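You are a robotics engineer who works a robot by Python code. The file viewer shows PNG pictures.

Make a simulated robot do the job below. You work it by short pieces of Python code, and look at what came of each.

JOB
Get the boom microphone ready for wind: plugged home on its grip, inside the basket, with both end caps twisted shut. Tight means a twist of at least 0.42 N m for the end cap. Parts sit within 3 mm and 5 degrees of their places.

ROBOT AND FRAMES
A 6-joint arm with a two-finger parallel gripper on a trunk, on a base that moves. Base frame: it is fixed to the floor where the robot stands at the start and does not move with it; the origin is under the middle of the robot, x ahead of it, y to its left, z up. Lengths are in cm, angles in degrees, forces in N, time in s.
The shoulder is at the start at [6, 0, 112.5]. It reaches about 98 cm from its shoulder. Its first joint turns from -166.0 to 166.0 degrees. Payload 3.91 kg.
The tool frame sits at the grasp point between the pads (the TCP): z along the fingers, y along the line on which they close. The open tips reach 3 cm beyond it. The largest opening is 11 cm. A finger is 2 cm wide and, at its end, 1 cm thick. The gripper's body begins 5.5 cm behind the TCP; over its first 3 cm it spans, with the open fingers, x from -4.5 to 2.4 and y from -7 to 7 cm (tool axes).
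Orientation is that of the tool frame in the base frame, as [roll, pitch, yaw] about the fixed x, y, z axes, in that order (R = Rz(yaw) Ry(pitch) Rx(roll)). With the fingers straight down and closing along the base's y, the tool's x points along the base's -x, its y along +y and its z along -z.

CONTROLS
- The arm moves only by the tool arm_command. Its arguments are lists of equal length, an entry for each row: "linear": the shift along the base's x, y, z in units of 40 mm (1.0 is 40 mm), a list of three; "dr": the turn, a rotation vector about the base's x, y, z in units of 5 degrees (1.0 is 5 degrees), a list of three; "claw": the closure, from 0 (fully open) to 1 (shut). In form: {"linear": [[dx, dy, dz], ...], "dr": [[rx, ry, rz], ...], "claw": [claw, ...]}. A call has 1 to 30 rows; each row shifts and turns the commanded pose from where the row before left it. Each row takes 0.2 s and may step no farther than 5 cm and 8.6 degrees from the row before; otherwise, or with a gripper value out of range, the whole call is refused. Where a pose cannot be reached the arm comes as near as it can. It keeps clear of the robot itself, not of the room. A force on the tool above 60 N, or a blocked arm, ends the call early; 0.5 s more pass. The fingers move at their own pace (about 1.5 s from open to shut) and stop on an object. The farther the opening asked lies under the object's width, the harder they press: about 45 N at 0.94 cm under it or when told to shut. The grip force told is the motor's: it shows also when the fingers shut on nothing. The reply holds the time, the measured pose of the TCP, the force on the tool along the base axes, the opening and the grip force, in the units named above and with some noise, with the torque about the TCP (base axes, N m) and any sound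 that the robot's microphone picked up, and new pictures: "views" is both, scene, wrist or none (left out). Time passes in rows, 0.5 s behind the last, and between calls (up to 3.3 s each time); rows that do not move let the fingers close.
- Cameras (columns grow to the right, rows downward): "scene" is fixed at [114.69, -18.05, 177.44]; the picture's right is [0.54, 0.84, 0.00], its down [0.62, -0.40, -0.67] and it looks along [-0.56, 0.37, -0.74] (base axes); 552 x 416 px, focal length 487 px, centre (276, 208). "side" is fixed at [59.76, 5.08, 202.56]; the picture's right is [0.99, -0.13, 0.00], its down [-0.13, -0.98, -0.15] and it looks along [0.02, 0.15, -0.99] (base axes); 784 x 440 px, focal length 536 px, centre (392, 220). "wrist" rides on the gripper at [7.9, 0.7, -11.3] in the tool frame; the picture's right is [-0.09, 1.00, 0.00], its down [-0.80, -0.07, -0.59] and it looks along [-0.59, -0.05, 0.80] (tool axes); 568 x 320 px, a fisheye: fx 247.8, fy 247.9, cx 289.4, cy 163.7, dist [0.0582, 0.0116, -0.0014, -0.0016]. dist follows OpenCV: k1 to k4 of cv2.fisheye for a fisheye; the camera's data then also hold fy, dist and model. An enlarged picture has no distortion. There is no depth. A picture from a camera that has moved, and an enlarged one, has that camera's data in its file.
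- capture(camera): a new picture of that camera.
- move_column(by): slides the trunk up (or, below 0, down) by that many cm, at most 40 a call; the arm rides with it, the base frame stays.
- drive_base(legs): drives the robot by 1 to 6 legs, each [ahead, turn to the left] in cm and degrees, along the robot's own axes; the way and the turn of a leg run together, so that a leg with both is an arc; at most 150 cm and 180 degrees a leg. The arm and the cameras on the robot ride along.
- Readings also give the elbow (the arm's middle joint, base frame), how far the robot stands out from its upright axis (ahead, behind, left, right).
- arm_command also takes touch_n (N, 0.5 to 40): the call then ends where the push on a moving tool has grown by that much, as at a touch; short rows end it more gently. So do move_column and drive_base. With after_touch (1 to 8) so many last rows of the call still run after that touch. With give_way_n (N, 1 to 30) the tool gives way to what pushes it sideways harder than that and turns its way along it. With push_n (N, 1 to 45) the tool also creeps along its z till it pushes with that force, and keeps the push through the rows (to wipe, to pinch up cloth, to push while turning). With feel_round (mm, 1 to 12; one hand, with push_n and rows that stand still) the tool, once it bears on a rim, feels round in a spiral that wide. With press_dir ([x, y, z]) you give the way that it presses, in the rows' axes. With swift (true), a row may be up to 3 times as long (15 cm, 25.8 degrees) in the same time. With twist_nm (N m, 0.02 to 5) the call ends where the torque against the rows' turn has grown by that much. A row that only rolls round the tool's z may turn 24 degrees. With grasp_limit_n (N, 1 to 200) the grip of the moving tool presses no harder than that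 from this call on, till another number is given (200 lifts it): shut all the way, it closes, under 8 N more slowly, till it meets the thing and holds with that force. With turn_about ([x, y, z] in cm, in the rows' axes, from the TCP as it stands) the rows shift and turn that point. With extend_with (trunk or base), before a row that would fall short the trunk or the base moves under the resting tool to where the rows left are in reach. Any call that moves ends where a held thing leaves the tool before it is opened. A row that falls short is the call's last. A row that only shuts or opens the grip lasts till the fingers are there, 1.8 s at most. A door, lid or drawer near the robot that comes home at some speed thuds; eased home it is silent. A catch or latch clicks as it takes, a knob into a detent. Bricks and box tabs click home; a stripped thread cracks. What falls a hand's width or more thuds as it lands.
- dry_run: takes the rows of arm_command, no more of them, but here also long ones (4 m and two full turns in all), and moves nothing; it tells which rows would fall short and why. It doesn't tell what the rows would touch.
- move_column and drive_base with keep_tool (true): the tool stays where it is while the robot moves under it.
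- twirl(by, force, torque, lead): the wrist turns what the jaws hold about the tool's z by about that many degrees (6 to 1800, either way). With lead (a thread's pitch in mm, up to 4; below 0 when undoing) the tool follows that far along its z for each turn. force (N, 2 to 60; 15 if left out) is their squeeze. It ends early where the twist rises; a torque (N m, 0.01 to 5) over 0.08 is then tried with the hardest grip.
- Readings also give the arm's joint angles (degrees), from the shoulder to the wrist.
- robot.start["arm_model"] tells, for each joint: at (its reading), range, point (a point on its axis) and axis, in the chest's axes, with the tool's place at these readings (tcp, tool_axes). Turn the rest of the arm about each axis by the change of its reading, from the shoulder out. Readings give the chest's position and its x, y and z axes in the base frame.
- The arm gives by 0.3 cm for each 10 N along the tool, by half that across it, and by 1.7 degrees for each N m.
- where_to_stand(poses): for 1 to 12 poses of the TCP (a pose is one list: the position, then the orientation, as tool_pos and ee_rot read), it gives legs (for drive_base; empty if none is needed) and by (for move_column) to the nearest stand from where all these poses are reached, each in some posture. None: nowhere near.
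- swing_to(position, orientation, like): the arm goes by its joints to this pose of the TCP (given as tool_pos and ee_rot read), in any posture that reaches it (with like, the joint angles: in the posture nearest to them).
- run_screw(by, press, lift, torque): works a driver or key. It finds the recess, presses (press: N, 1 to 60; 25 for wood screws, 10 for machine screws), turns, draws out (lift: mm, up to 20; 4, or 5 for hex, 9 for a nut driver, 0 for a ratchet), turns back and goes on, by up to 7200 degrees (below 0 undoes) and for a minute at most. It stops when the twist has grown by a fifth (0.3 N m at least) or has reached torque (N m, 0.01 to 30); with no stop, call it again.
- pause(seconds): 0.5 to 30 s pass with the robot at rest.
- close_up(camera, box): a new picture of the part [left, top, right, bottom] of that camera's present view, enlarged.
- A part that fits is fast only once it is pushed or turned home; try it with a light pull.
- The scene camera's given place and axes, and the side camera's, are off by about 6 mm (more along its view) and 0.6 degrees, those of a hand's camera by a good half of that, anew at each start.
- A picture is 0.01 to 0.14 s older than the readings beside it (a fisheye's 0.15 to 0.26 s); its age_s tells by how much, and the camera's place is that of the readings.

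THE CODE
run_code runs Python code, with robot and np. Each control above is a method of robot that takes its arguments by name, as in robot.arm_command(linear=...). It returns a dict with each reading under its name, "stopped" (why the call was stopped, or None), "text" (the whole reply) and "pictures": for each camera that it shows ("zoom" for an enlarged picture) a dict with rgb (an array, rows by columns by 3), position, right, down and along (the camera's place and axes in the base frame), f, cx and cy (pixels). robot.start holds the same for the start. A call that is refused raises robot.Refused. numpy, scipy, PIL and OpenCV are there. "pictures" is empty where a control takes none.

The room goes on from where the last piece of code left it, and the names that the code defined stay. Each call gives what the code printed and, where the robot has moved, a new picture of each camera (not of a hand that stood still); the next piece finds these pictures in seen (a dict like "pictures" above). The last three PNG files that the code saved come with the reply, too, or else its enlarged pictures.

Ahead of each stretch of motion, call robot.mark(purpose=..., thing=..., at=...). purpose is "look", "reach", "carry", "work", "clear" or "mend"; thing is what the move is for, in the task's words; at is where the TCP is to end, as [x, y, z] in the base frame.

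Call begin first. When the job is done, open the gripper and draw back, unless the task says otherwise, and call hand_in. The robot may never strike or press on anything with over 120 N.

Request:
begin()

```text
The code runs in /workdir/runs/start0.
t: 0.0
tool_pos: [45.9, -16.75, 122.77]
ee_rot: [179.9, -0.1, 179.9]
wrist_force: [-0.8, -0.3, 0.4]
moment: [0.0, 0.01, 0.0]
finger_gap: 10.99
gripper_force: 0.1
joint angles: [22.8, 4.9, 0.0, 104.6, 0.0, 70.5, -22.8]
elbow: [12.78, -2.93, 152.06]
trunk travel left (down, up): [-55.0, 6.0]
robot x, y, heading: [-0.26, -0.39, -0.0]
stands out: [51.0, 26.0, 26.3, 26.3]
chest position: [0.04, -0.01, 112.53]
chest axes: [[1.0, 0.0, -0.0001], [0.0, 1.0, 0.0], [0.0001, 0.0, 1.0]]
at 0 s; pictures: scene, wrist, side
```

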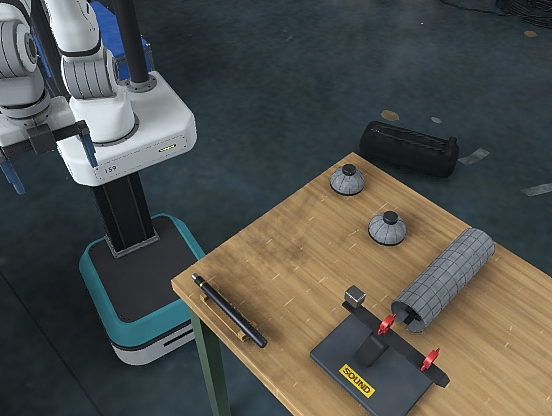

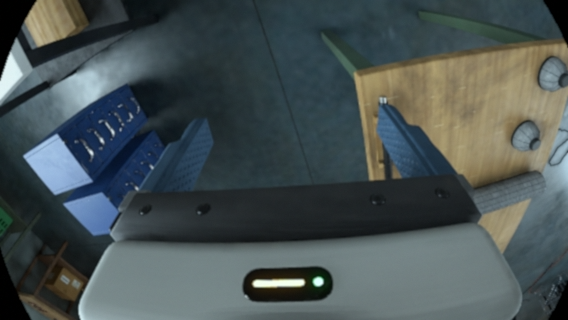

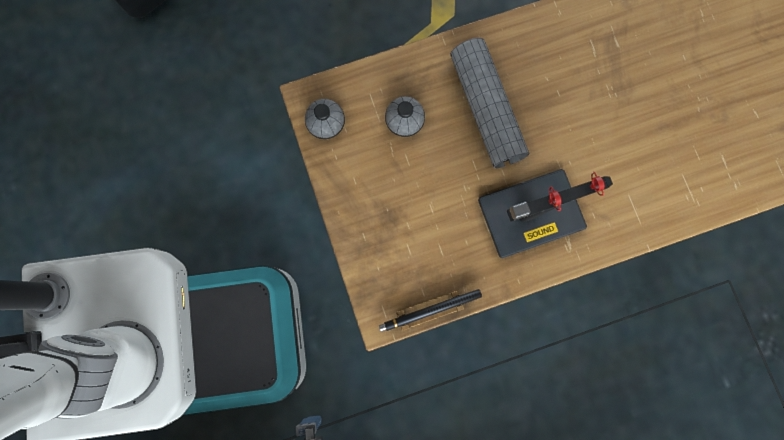

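```python
import json
print(robot.start.keys())
print(robot.start['arm_model'])
for k,v in robot.start['pictures'].items():
    print(k,{a:(b if a!='rgb' else b.shape) for a,b in v.items()})
from PIL import Image
def zoom(cam,box,name):
    r=robot.close_up(camera=cam,box=box)
    p=r['pictures']['zoom']
    Image.fromarray(p['rgb']).save(name)
    print(name,{a:(b if a!='rgb' else b.shape) for a,b in p.items()})
    return p
z1=zoom('scene',[300,270,470,416],'a.png')
z2=zoom('side',[470,150,630,270],'b.png')
z3=zoom('scene',[170,250,290,370],'c.png')
```

```text
dict_keys(['stopped', 'text', 't', 'tool_pos', 'ee_rot', 'wrist_force', 'moment', 'finger_gap', 'gripper_force', 'joint angles', 'elbow', 'trunk travel left (down, up)', 'robot x, y, heading', 'stands out', 'chest position', 'chest axes', 'pictures', 'arm_model'])
{'at': [22.83, 4.86, 0.0, 104.62, -0.01, 70.52, -22.82], 'range': [[-164.0, 164.0], [-84.0, 118.0], [0.0, 0.0], [2.0, 147.0], [-164.0, 164.0], [-115.0, 115.0], [-172.0, 172.0]], 'point': [[5.99, 0.0, -15.98], [5.99, 0.0, 0.02], [6.93, -0.4, 11.97], [12.58, -2.78, 39.55], [24.03, -7.6, 39.17], [45.89, -16.8, 30.78], [45.89, -16.8, 23.78]], 'axis': [[0.0001, 0.0, -1.0], [0.388, 0.9217, 0.0], [0.0, 0.0, 0.0], [0.388, 0.9217, 0.0], [0.869, -0.3658, -0.3333], [0.388, 0.9217, 0.0], [0.0001, -0.0001, -1.0]], 'slides': [False, False, False, False, False, False, False], 'tcp': [45.89, -16.8, 10.28], 'tool_axes': [[-1.0, 0.0001, -0.0001], [0.0001, 1.0, -0.0001], [0.0001, -0.0001, -1.0]]}
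scene {'position': array([114.69, -18.05, 177.44]), 'right': array([0.544 , 0.8391, 0.    ]), 'down': array([ 0.6216, -0.403 , -0.6717]), 'along': array([-0.5636,  0.3654, -0.7408]), 'f': 487.1, 'cx': 276.0, 'cy': 208.0, 'age_s': 0.126, 'rgb': (416, 552, 3)}
wrist {'position': array([ 38.04, -16.23, 134.1 ]), 'right': array([ 0.0885,  0.9961, -0.0023]), 'down': array([ 0.8005, -0.0697,  0.5951]), 'along': array([ 0.5927, -0.0545, -0.8037]), 'f': 247.8, 'cx': 289.4, 'cy': 163.7, 'fy': 247.9, 'dist': array([ 0.0582,  0.0116, -0.0014, -0.0016]), 'model': 'fisheye', 'age_s': 0.207, 'rgb': (320, 568, 3)}
side {'position': array([ 59.76,   5.08, 202.56]), 'right': array([ 0.9913, -0.1314,  0.    ]), 'down': array([-0.1299, -0.9801, -0.1503]), 'along': array([ 0.0197,  0.149 , -0.9886]), 'f': 536.5, 'cx': 392.0, 'cy': 220.0, 'age_s': 0.12, 'rgb': (440, 784, 3)}
a.png {'position': array([114.69, -18.05, 177.44]), 'right': array([0.544 , 0.8391, 0.    ]), 'down': array([ 0.6216, -0.403 , -0.6717]), 'along': array([-0.5636,  0.3654, -0.7408]), 'f': 1387.8, 'cx': -34.6, 'cy': -176.7, 'age_s': 0.126, 'rgb': (416, 552, 3)}
b.png {'position': array([ 59.76,   5.08, 202.56]), 'right': array([ 0.9913, -0.1314,  0.    ]), 'down': array([-0.1299, -0.9801, -0.1503]), 'along': array([ 0.0197,  0.149 , -0.9886]), 'f': 1967.0, 'cx': -187.3, 'cy': 256.7, 'age_s': 0.12, 'rgb': (440, 784, 3)}
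c.png {'position': array([114.69, -18.05, 177.44]), 'right': array([0.544 , 0.8391, 0.    ]), 'down': array([ 0.6216, -0.403 , -0.6717]), 'along': array([-0.5636,  0.3654, -0.7408]), 'f': 1688.5, 'cx': 435.5, 'cy': -145.6, 'age_s': 0.126, 'rgb': (416, 552, 3)}
at 0 s; pictures: a.png, b.png, c.png
```

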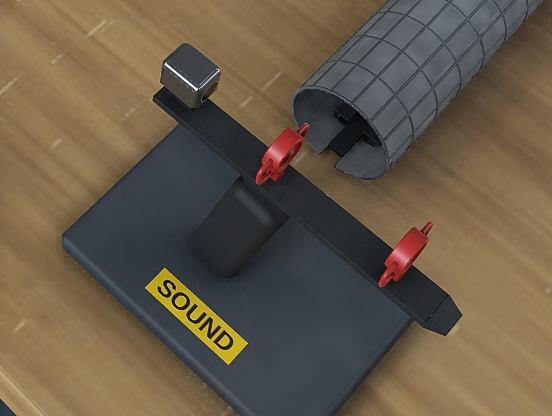

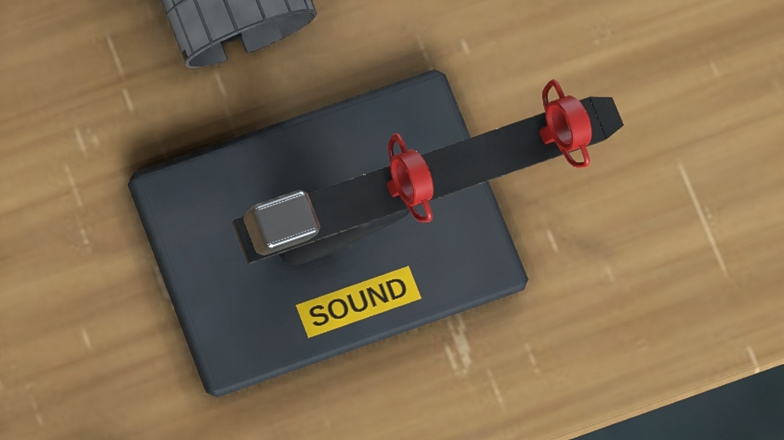

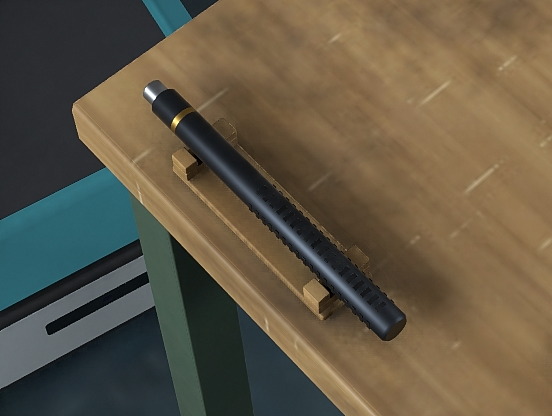

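```python
z4=zoom('scene',[380,215,510,345],'a.png')
z5=zoom('scene',[320,155,420,255],'b.png')
z6=zoom('side',[295,80,435,150],'c.png')
```

```text
a.png {'position': array([114.69, -18.05, 177.44]), 'right': array([0.544 , 0.8391, 0.    ]), 'down': array([ 0.6216, -0.403 , -0.6717]), 'along': array([-0.5636,  0.3654, -0.7408]), 'f': 1558.6, 'cx': -264.8, 'cy': -22.4, 'age_s': 0.126, 'rgb': (416, 552, 3)}
b.png {'position': array([114.69, -18.05, 177.44]), 'right': array([0.544 , 0.8391, 0.    ]), 'down': array([ 0.6216, -0.403 , -0.6717]), 'along': array([-0.5636,  0.3654, -0.7408]), 'f': 2026.2, 'cx': -115.0, 'cy': 220.5, 'age_s': 0.126, 'rgb': (416, 552, 3)}
c.png {'position': array([ 59.76,   5.08, 202.56]), 'right': array([ 0.9913, -0.1314,  0.    ]), 'down': array([-0.1299, -0.9801, -0.1503]), 'along': array([ 0.0197,  0.149 , -0.9886]), 'f': 3004.1, 'cx': 543.2, 'cy': 808.0, 'age_s': 0.12, 'rgb': (440, 784, 3)}
at 0 s; pictures: a.png, b.png, c.png
```

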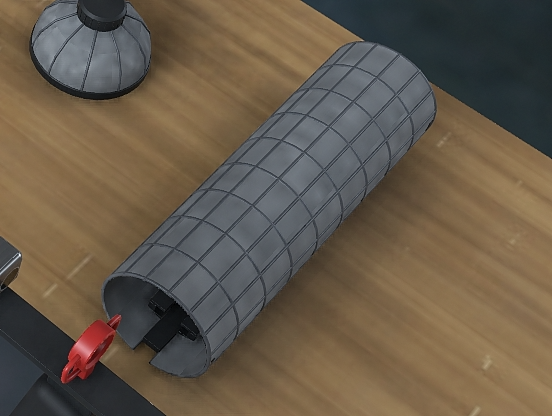

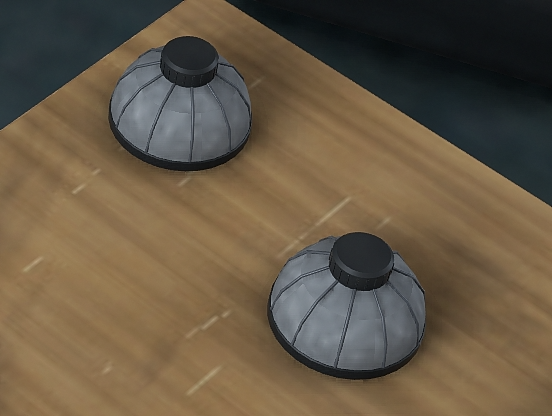

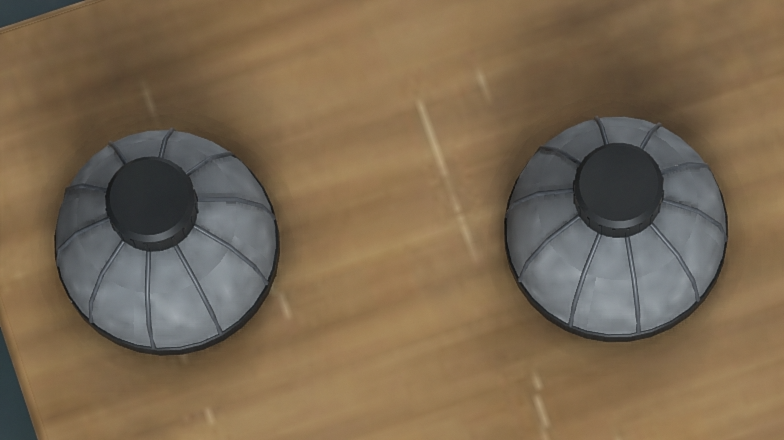

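```python
z7=zoom('side',[400,30,600,180],'a.png')
z8=zoom('side',[370,275,500,345],'b.png')
z9=zoom('scene',[375,285,445,345],'c.png')
```

```text
a.png {'position': array([ 59.76,   5.08, 202.56]), 'right': array([ 0.9913, -0.1314,  0.    ]), 'down': array([-0.1299, -0.9801, -0.1503]), 'along': array([ 0.0197,  0.149 , -0.9886]), 'f': 1573.6, 'cx': 75.2, 'cy': 557.3, 'age_s': 0.12, 'rgb': (440, 784, 3)}
b.png {'position': array([ 59.76,   5.08, 202.56]), 'right': array([ 0.9913, -0.1314,  0.    ]), 'down': array([-0.1299, -0.9801, -0.1503]), 'along': array([ 0.0197,  0.149 , -0.9886]), 'f': 3235.2, 'cx': 132.7, 'cy': -322.8, 'age_s': 0.12, 'rgb': (440, 784, 3)}
c.png {'position': array([114.69, -18.05, 177.44]), 'right': array([0.544 , 0.8391, 0.    ]), 'down': array([ 0.6216, -0.403 , -0.6717]), 'along': array([-0.5636,  0.3654, -0.7408]), 'f': 3377.0, 'cx': -653.1, 'cy': -533.9, 'age_s': 0.126, 'rgb': (416, 552, 3)}
at 0 s; pictures: a.png, b.png, c.png
```

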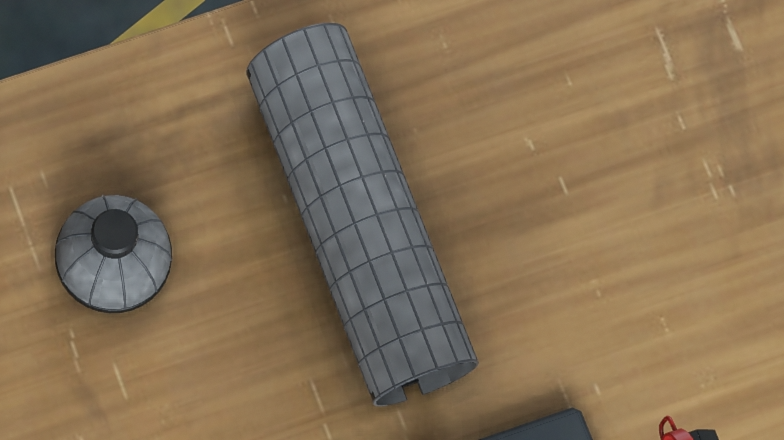

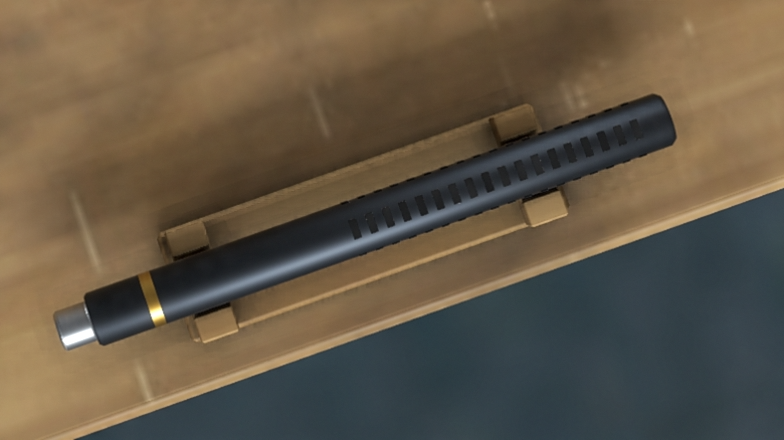

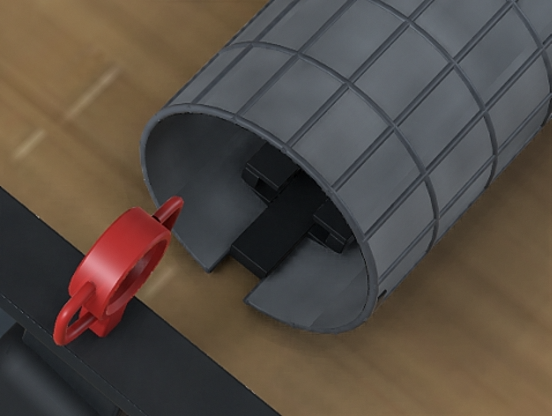

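```python
def up(p,name,s=2,gam=0.7):
    im=Image.fromarray((255*(p['rgb']/255.)**gam).astype(np.uint8))
    im=im.resize((im.width*s,im.height*s),Image.LANCZOS); im.save(name)
z9=zoom('scene',[380,285,450,340],'a.png'); up(z9,'a.png',2,0.55)
z10=zoom('scene',[330,275,410,345],'b.png'); up(z10,'b.png',2,0.55)
z11=zoom('scene',[400,330,470,400],'c.png'); up(z11,'c.png',2,0.55)
```

```text
a.png {'position': array([114.69, -18.05, 177.44]), 'right': array([0.544 , 0.8391, 0.    ]), 'down': array([ 0.6216, -0.403 , -0.6717]), 'along': array([-0.5636,  0.3654, -0.7408]), 'f': 3684.0, 'cx': -775.3, 'cy': -582.4, 'age_s': 0.126, 'rgb': (416, 552, 3)}
b.png {'position': array([114.69, -18.05, 177.44]), 'right': array([0.544 , 0.8391, 0.    ]), 'down': array([ 0.6216, -0.403 , -0.6717]), 'along': array([-0.5636,  0.3654, -0.7408]), 'f': 2894.6, 'cx': -282.6, 'cy': -398.2, 'age_s': 0.126, 'rgb': (416, 552, 3)}
c.png {'position': array([114.69, -18.05, 177.44]), 'right': array([0.544 , 0.8391, 0.    ]), 'down': array([ 0.6216, -0.403 , -0.6717]), 'along': array([-0.5636,  0.3654, -0.7408]), 'f': 2894.6, 'cx': -668.9, 'cy': -725.0, 'age_s': 0.126, 'rgb': (416, 552, 3)}
at 0 s; pictures: a.png, b.png, c.png
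```

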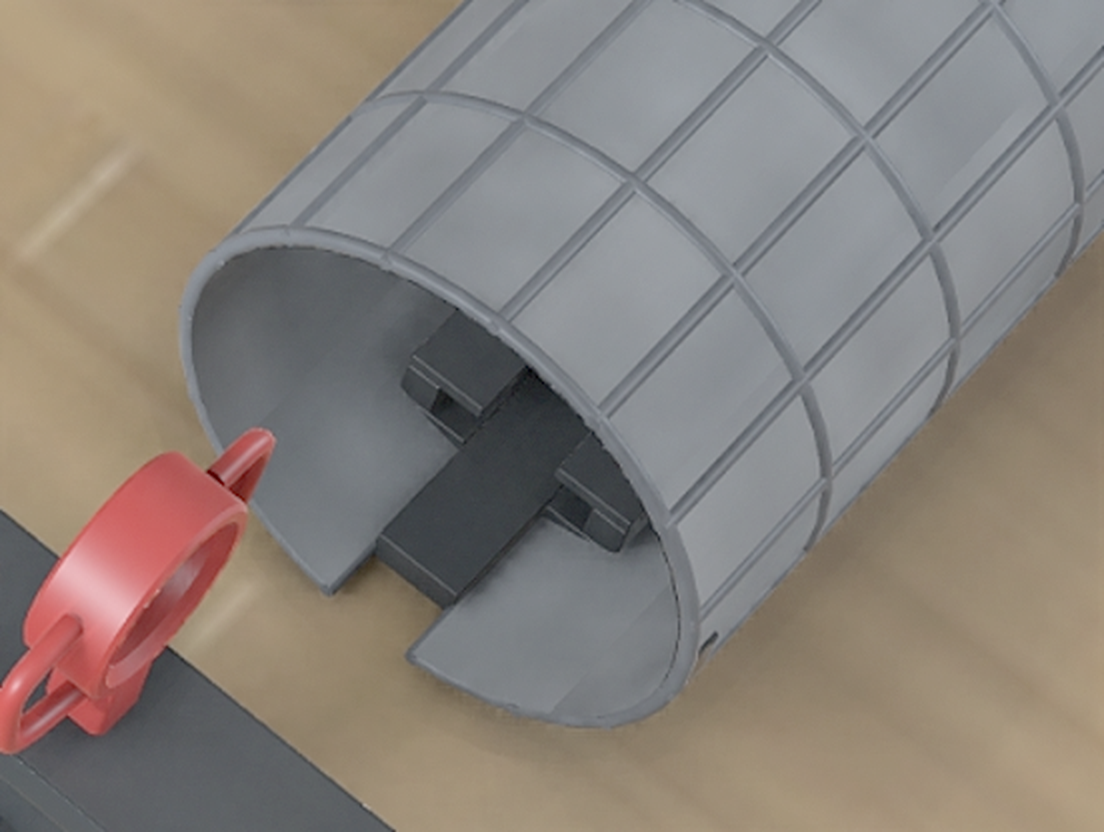

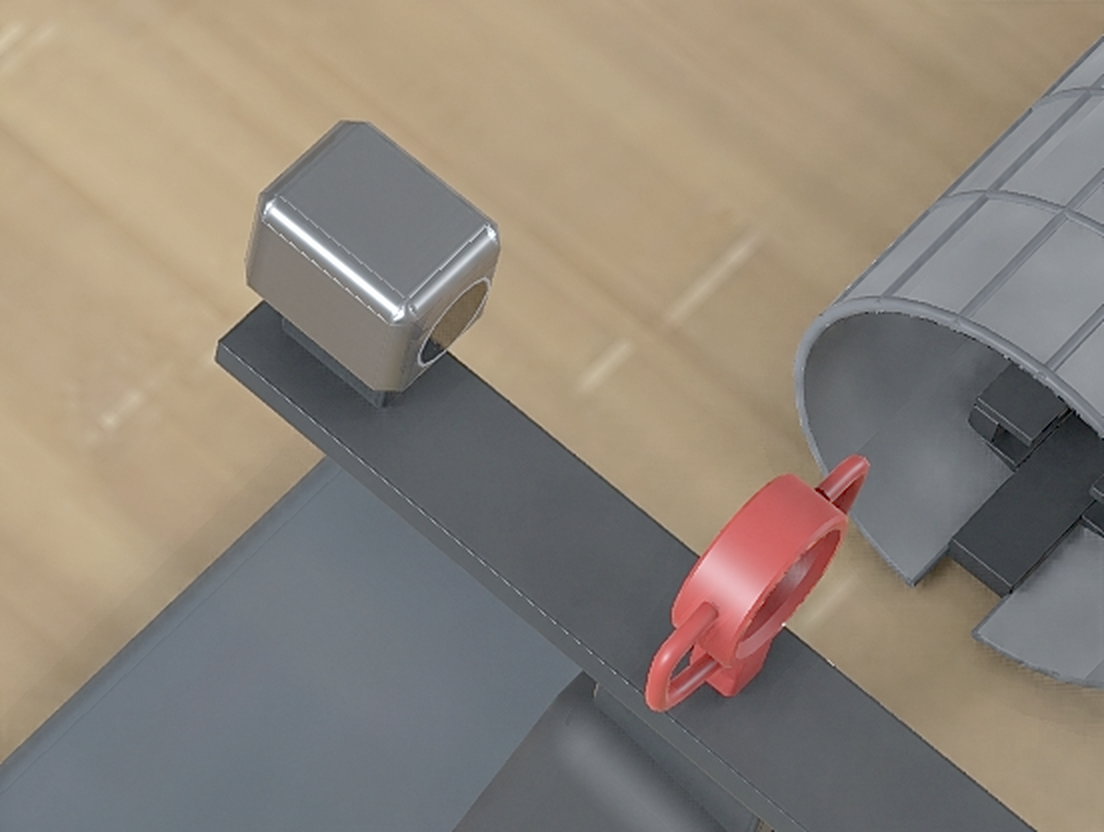

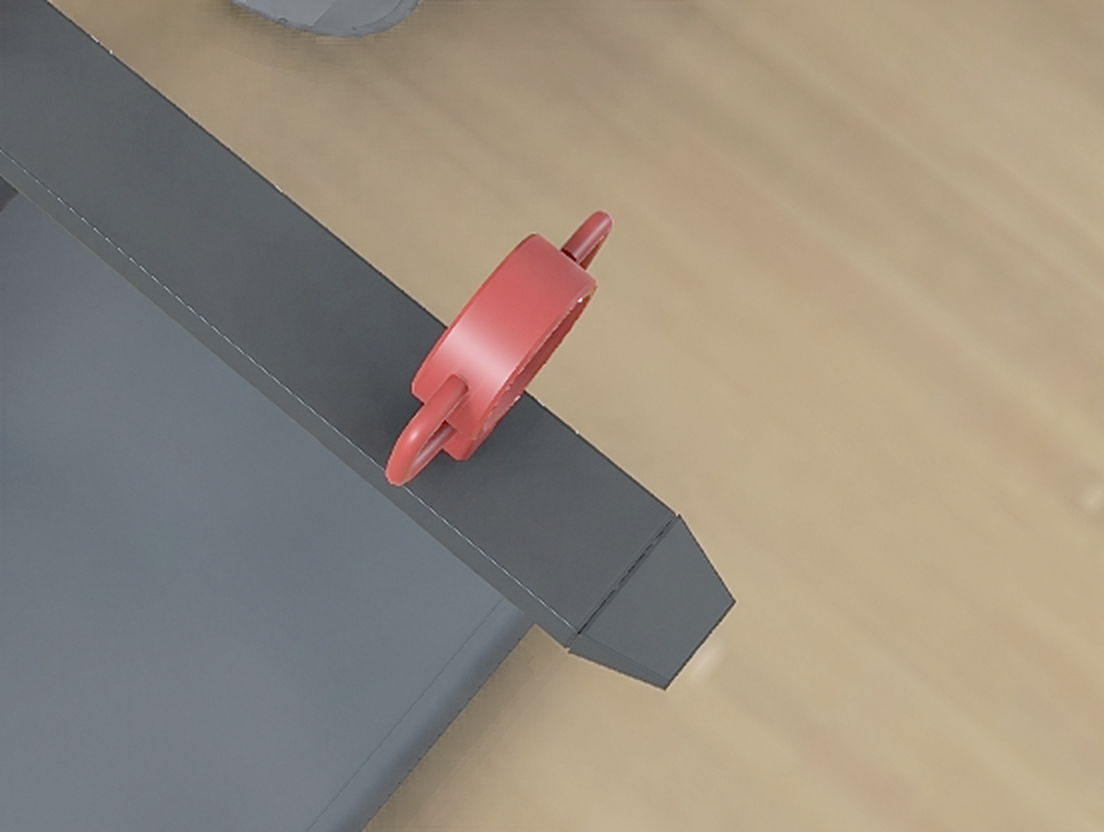

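```python
s1=zoom('side',[500,180,580,230],'a.png'); up(s1,'a.png',2,0.55)
s2=zoom('side',[560,165,640,210],'b.png'); up(s2,'b.png',2,0.55)
s3=zoom('side',[470,130,550,180],'c.png'); up(s3,'c.png',2,0.55)
```

```text
a.png {'position': array([ 59.76,   5.08, 202.56]), 'right': array([ 0.9913, -0.1314,  0.    ]), 'down': array([-0.1299, -0.9801, -0.1503]), 'along': array([ 0.0197,  0.149 , -0.9886]), 'f': 4720.8, 'cx': -910.4, 'cy': 352.0, 'age_s': 0.12, 'rgb': (440, 784, 3)}
b.png {'position': array([ 59.76,   5.08, 202.56]), 'right': array([ 0.9913, -0.1314,  0.    ]), 'down': array([-0.1299, -0.9801, -0.1503]), 'along': array([ 0.0197,  0.149 , -0.9886]), 'f': 5245.3, 'cx': -1641.8, 'cy': 537.8, 'age_s': 0.12, 'rgb': (440, 784, 3)}
c.png {'position': array([ 59.76,   5.08, 202.56]), 'right': array([ 0.9913, -0.1314,  0.    ]), 'down': array([-0.1299, -0.9801, -0.1503]), 'along': array([ 0.0197,  0.149 , -0.9886]), 'f': 4720.8, 'cx': -646.4, 'cy': 792.0, 'age_s': 0.12, 'rgb': (440, 784, 3)}
at 0 s; pictures: a.png, b.png, c.png
```

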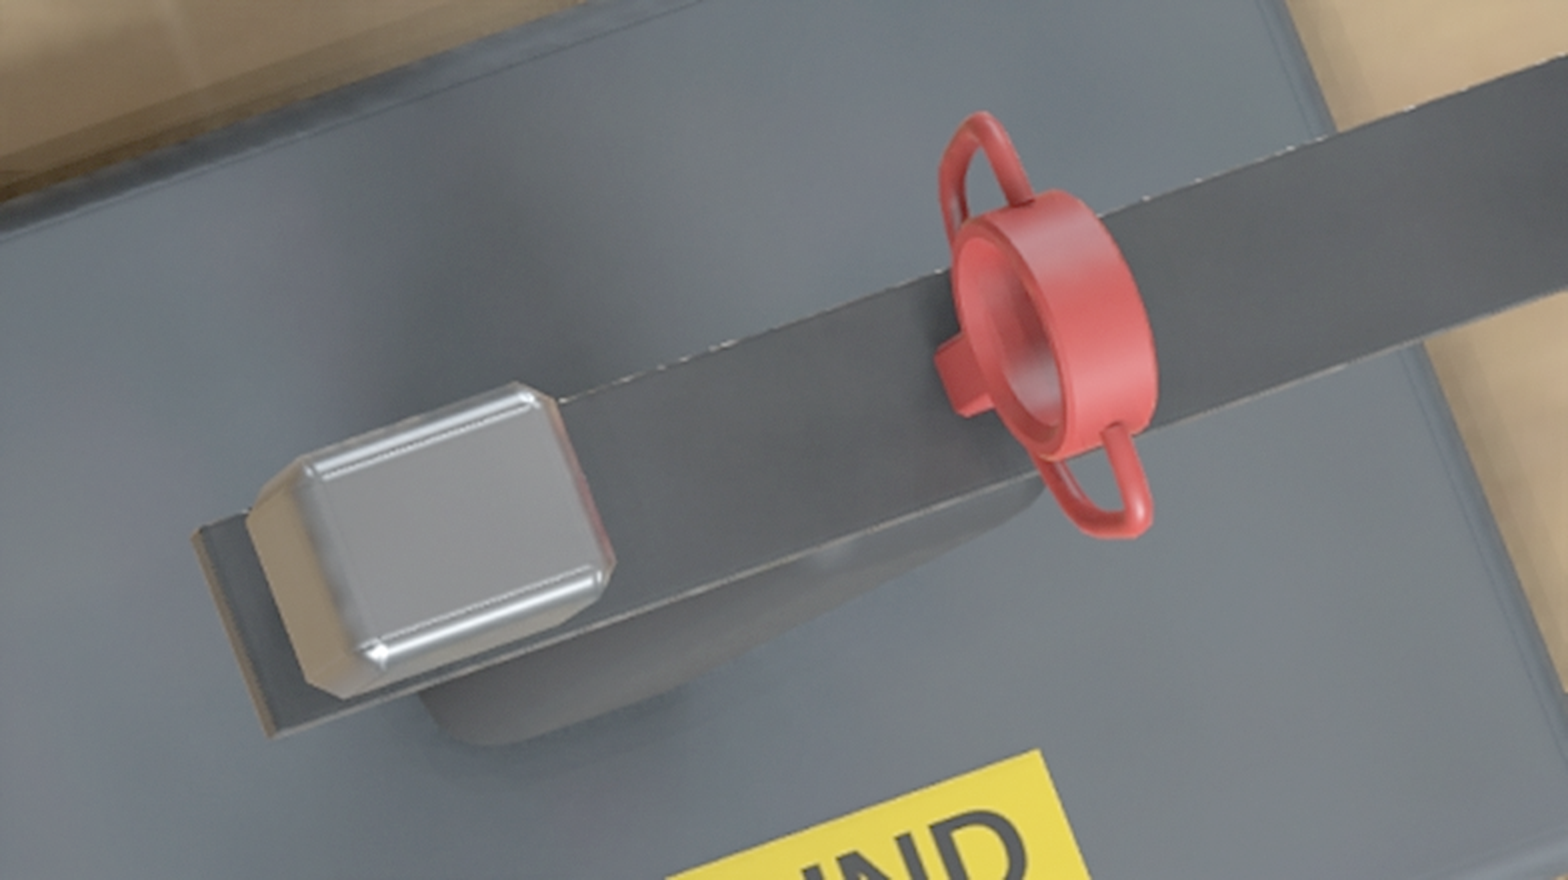

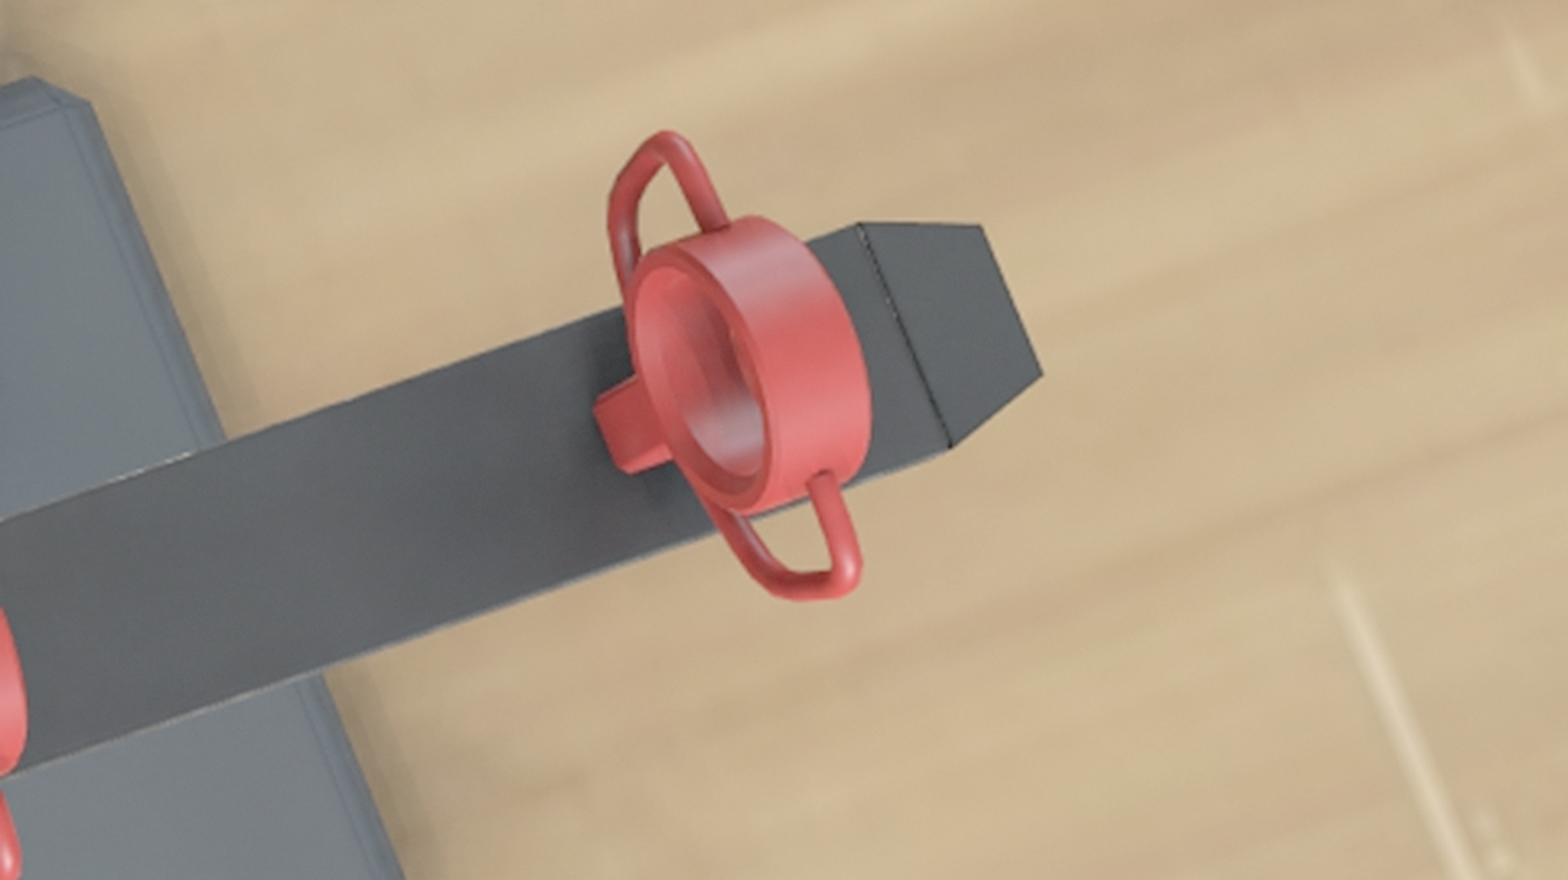

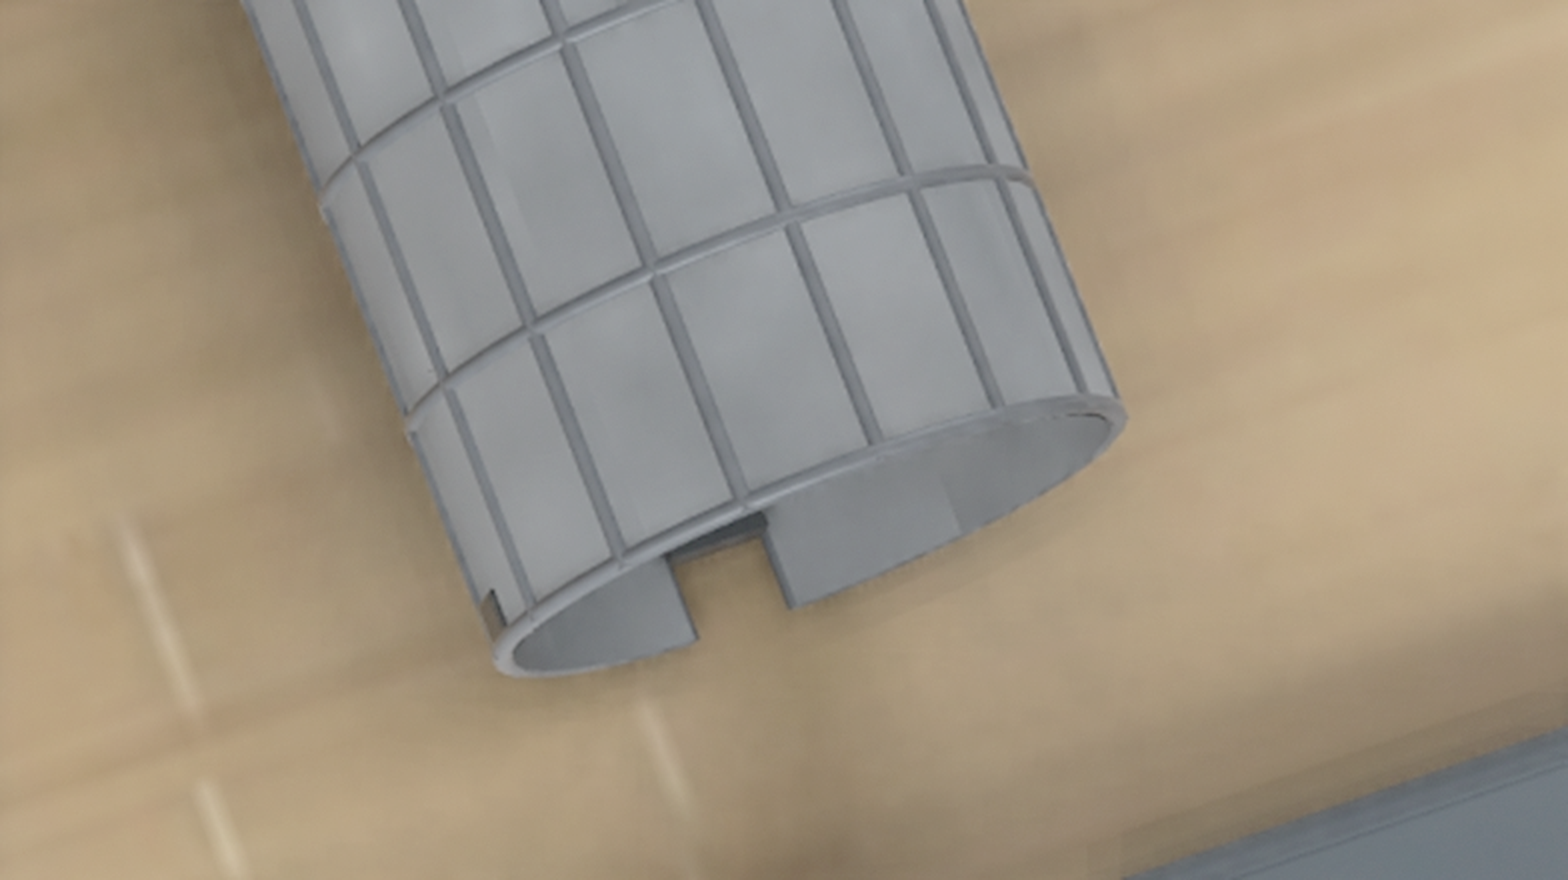

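```python
s4=zoom('side',[430,25,510,75],'a.png'); up(s4,'a.png',2,0.55)
z12=zoom('scene',[440,215,510,275],'b.png'); up(z12,'b.png',2,0.55)
z13=zoom('scene',[355,200,420,255],'c.png'); up(z13,'c.png',2,0.55)
def ray(p,u,v,s=1):
    # pixel (u,v) in image upscaled by s
    u=(u+0.5)/s-0.5 if False else u/s; v=v/s
    d=p['along']+p['right']*(u-p['cx'])/p['f']+p['down']*(v-p['cy'])/p['f']
    return np.array(p['position'],float),d/np.linalg.norm(d)
def tri(*rs):
    A=np.zeros((3,3));b=np.zeros(3)
    for o,d in rs:
        M=np.eye(3)-np.outer(d,d);A+=M;b+=M@o
    x=np.linalg.solve(A,b)
    return x,[np.linalg.norm(np.cross(x-o,d)) for o,d in rs]
def onz(r,z):
    o,d=r;return o+d*(z-o[2])/d[2]
np.set_printoptions(precision=2,suppress=True,linewidth=150)
T={'rear-':(ray(z10,218,342,2),ray(s1,276,735,2)),
'tip+':(ray(z11,735,601,2),ray(s2,981,226,2)),
'tip-':(ray(z11,667,688,2),ray(s2,1043,374,2)),
'tap+':(ray(z11,680,516,2),ray(s2,861,223,2)),
'tap-':(ray(z11,574,636,2),ray(s2,951,447,2)),
'slotL':(ray(z9,330,594,2),ray(s3,698,640,2)),
'slotR':(ray(z9,408,659,2),ray(s3,791,609,2)),
}
for k,v in T.items(): print(k,*tri(*v))
```

```text
a.png {'position': array([ 59.76,   5.08, 202.56]), 'right': array([ 0.9913, -0.1314,  0.    ]), 'down': array([-0.1299, -0.9801, -0.1503]), 'along': array([ 0.0197,  0.149 , -0.9886]), 'f': 4720.8, 'cx': -294.4, 'cy': 1716.0, 'age_s': 0.12, 'rgb': (440, 784, 3)}
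b.png {'position': array([114.69, -18.05, 177.44]), 'right': array([0.544 , 0.8391, 0.    ]), 'down': array([ 0.6216, -0.403 , -0.6717]), 'along': array([-0.5636,  0.3654, -0.7408]), 'f': 3377.0, 'cx': -1103.7, 'cy': -48.5, 'age_s': 0.126, 'rgb': (416, 552, 3)}
c.png {'position': array([114.69, -18.05, 177.44]), 'right': array([0.544 , 0.8391, 0.    ]), 'down': array([ 0.6216, -0.403 , -0.6717]), 'along': array([-0.5636,  0.3654, -0.7408]), 'f': 3684.0, 'cx': -567.3, 'cy': 60.5, 'age_s': 0.126, 'rgb': (416, 552, 3)}
rear- [ 83.58  16.38 103.21] [np.float64(0.4593294917924462), np.float64(0.4593294917924449)]
tip+ [103.62  22.42 102.83] [np.float64(0.606590092561141), np.float64(0.6065900925611719)]
tip- [103.96  20.89 102.74] [np.float64(0.6362691630895537), np.float64(0.6362691630895563)]
tap+ [102.42  22.59 102.97] [np.float64(0.5967584541635063), np.float64(0.5967584541635181)]
tap- [102.84  20.25 102.98] [np.float64(0.6366754297580964), np.float64(0.6366754297580897)]
slotL [87.7  30.17 88.68] [np.float64(0.6175944032233001), np.float64(0.6175944032233089)]
slotR [88.94 30.45 88.55] [np.float64(0.611052369554294), np.float64(0.6110523695542642)]
at 0 s; pictures: a.png, b.png, c.png
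```

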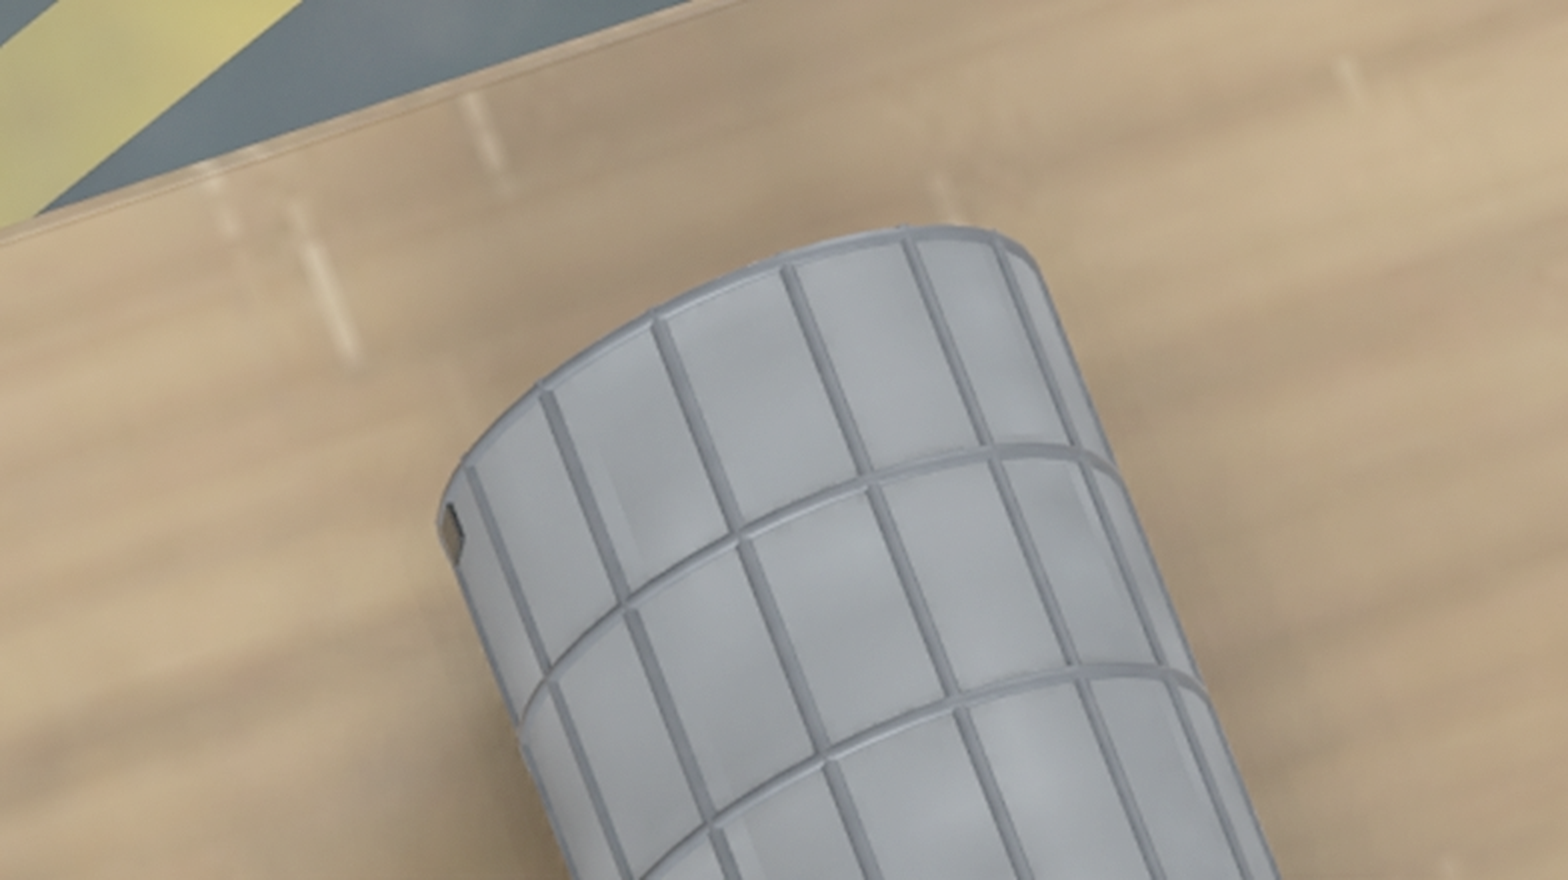

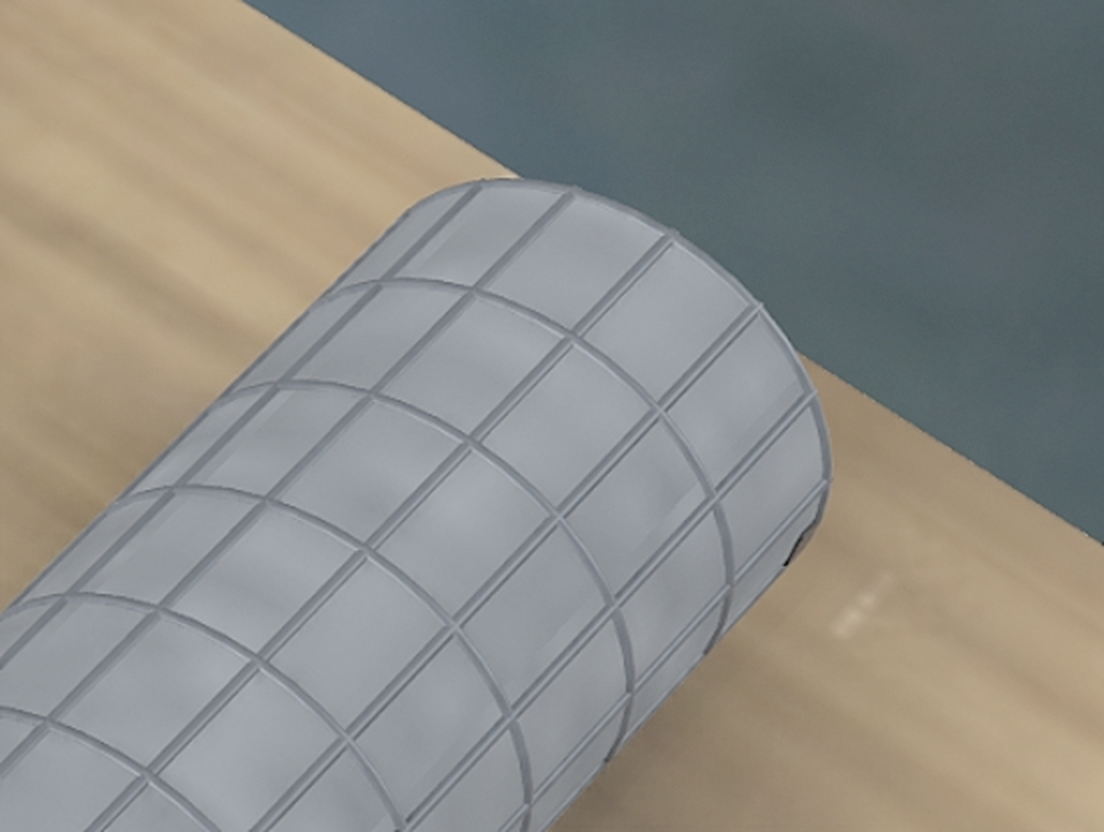

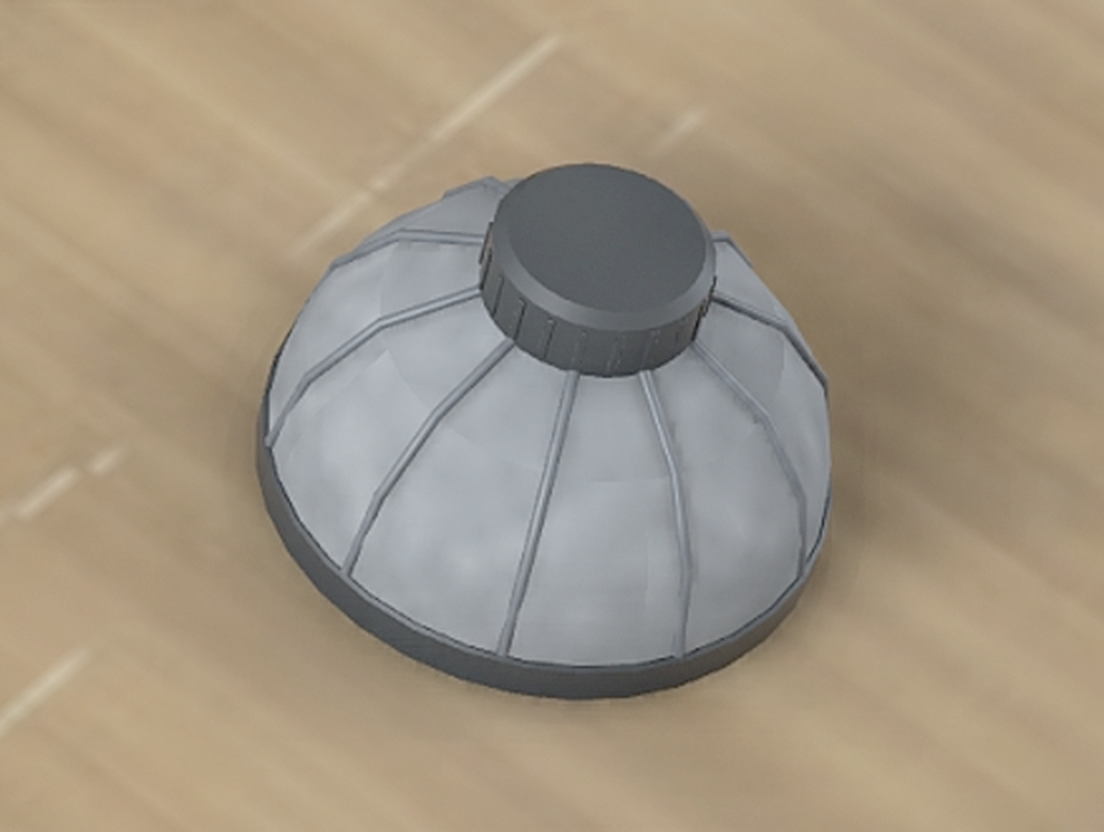

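```python
z14=zoom('scene',[165,255,235,315],'a.png'); up(z14,'a.png',2,0.7)
s5=zoom('side',[350,305,440,360],'b.png'); up(s5,'b.png',2,0.7)
z15=zoom('scene',[0,110,120,200],'c.png'); up(z15,'c.png',2,0.6)
```

```text
a.png {'position': array([114.69, -18.05, 177.44]), 'right': array([0.54, 0.84, 0.  ]), 'down': array([ 0.62, -0.4 , -0.67]), 'along': array([-0.56,  0.37, -0.74]), 'f': 3377.0, 'cx': 802.9, 'cy': -325.9, 'age_s': 0.126, 'rgb': (416, 552, 3)}
b.png {'position': array([ 59.76,   5.08, 202.56]), 'right': array([ 0.99, -0.13,  0.  ]), 'down': array([-0.13, -0.98, -0.15]), 'along': array([ 0.02,  0.15, -0.99]), 'f': 4291.6, 'cx': 368.0, 'cy': -680.0, 'age_s': 0.12, 'rgb': (440, 784, 3)}
c.png {'position': array([114.69, -18.05, 177.44]), 'right': array([0.54, 0.84, 0.  ]), 'down': array([ 0.62, -0.4 , -0.67]), 'along': array([-0.56,  0.37, -0.74]), 'f': 2240.5, 'cx': 1269.6, 'cy': 451.8, 'age_s': 0.126, 'rgb': (416, 552, 3)}
at 0 s; pictures: a.png, b.png, c.png
```

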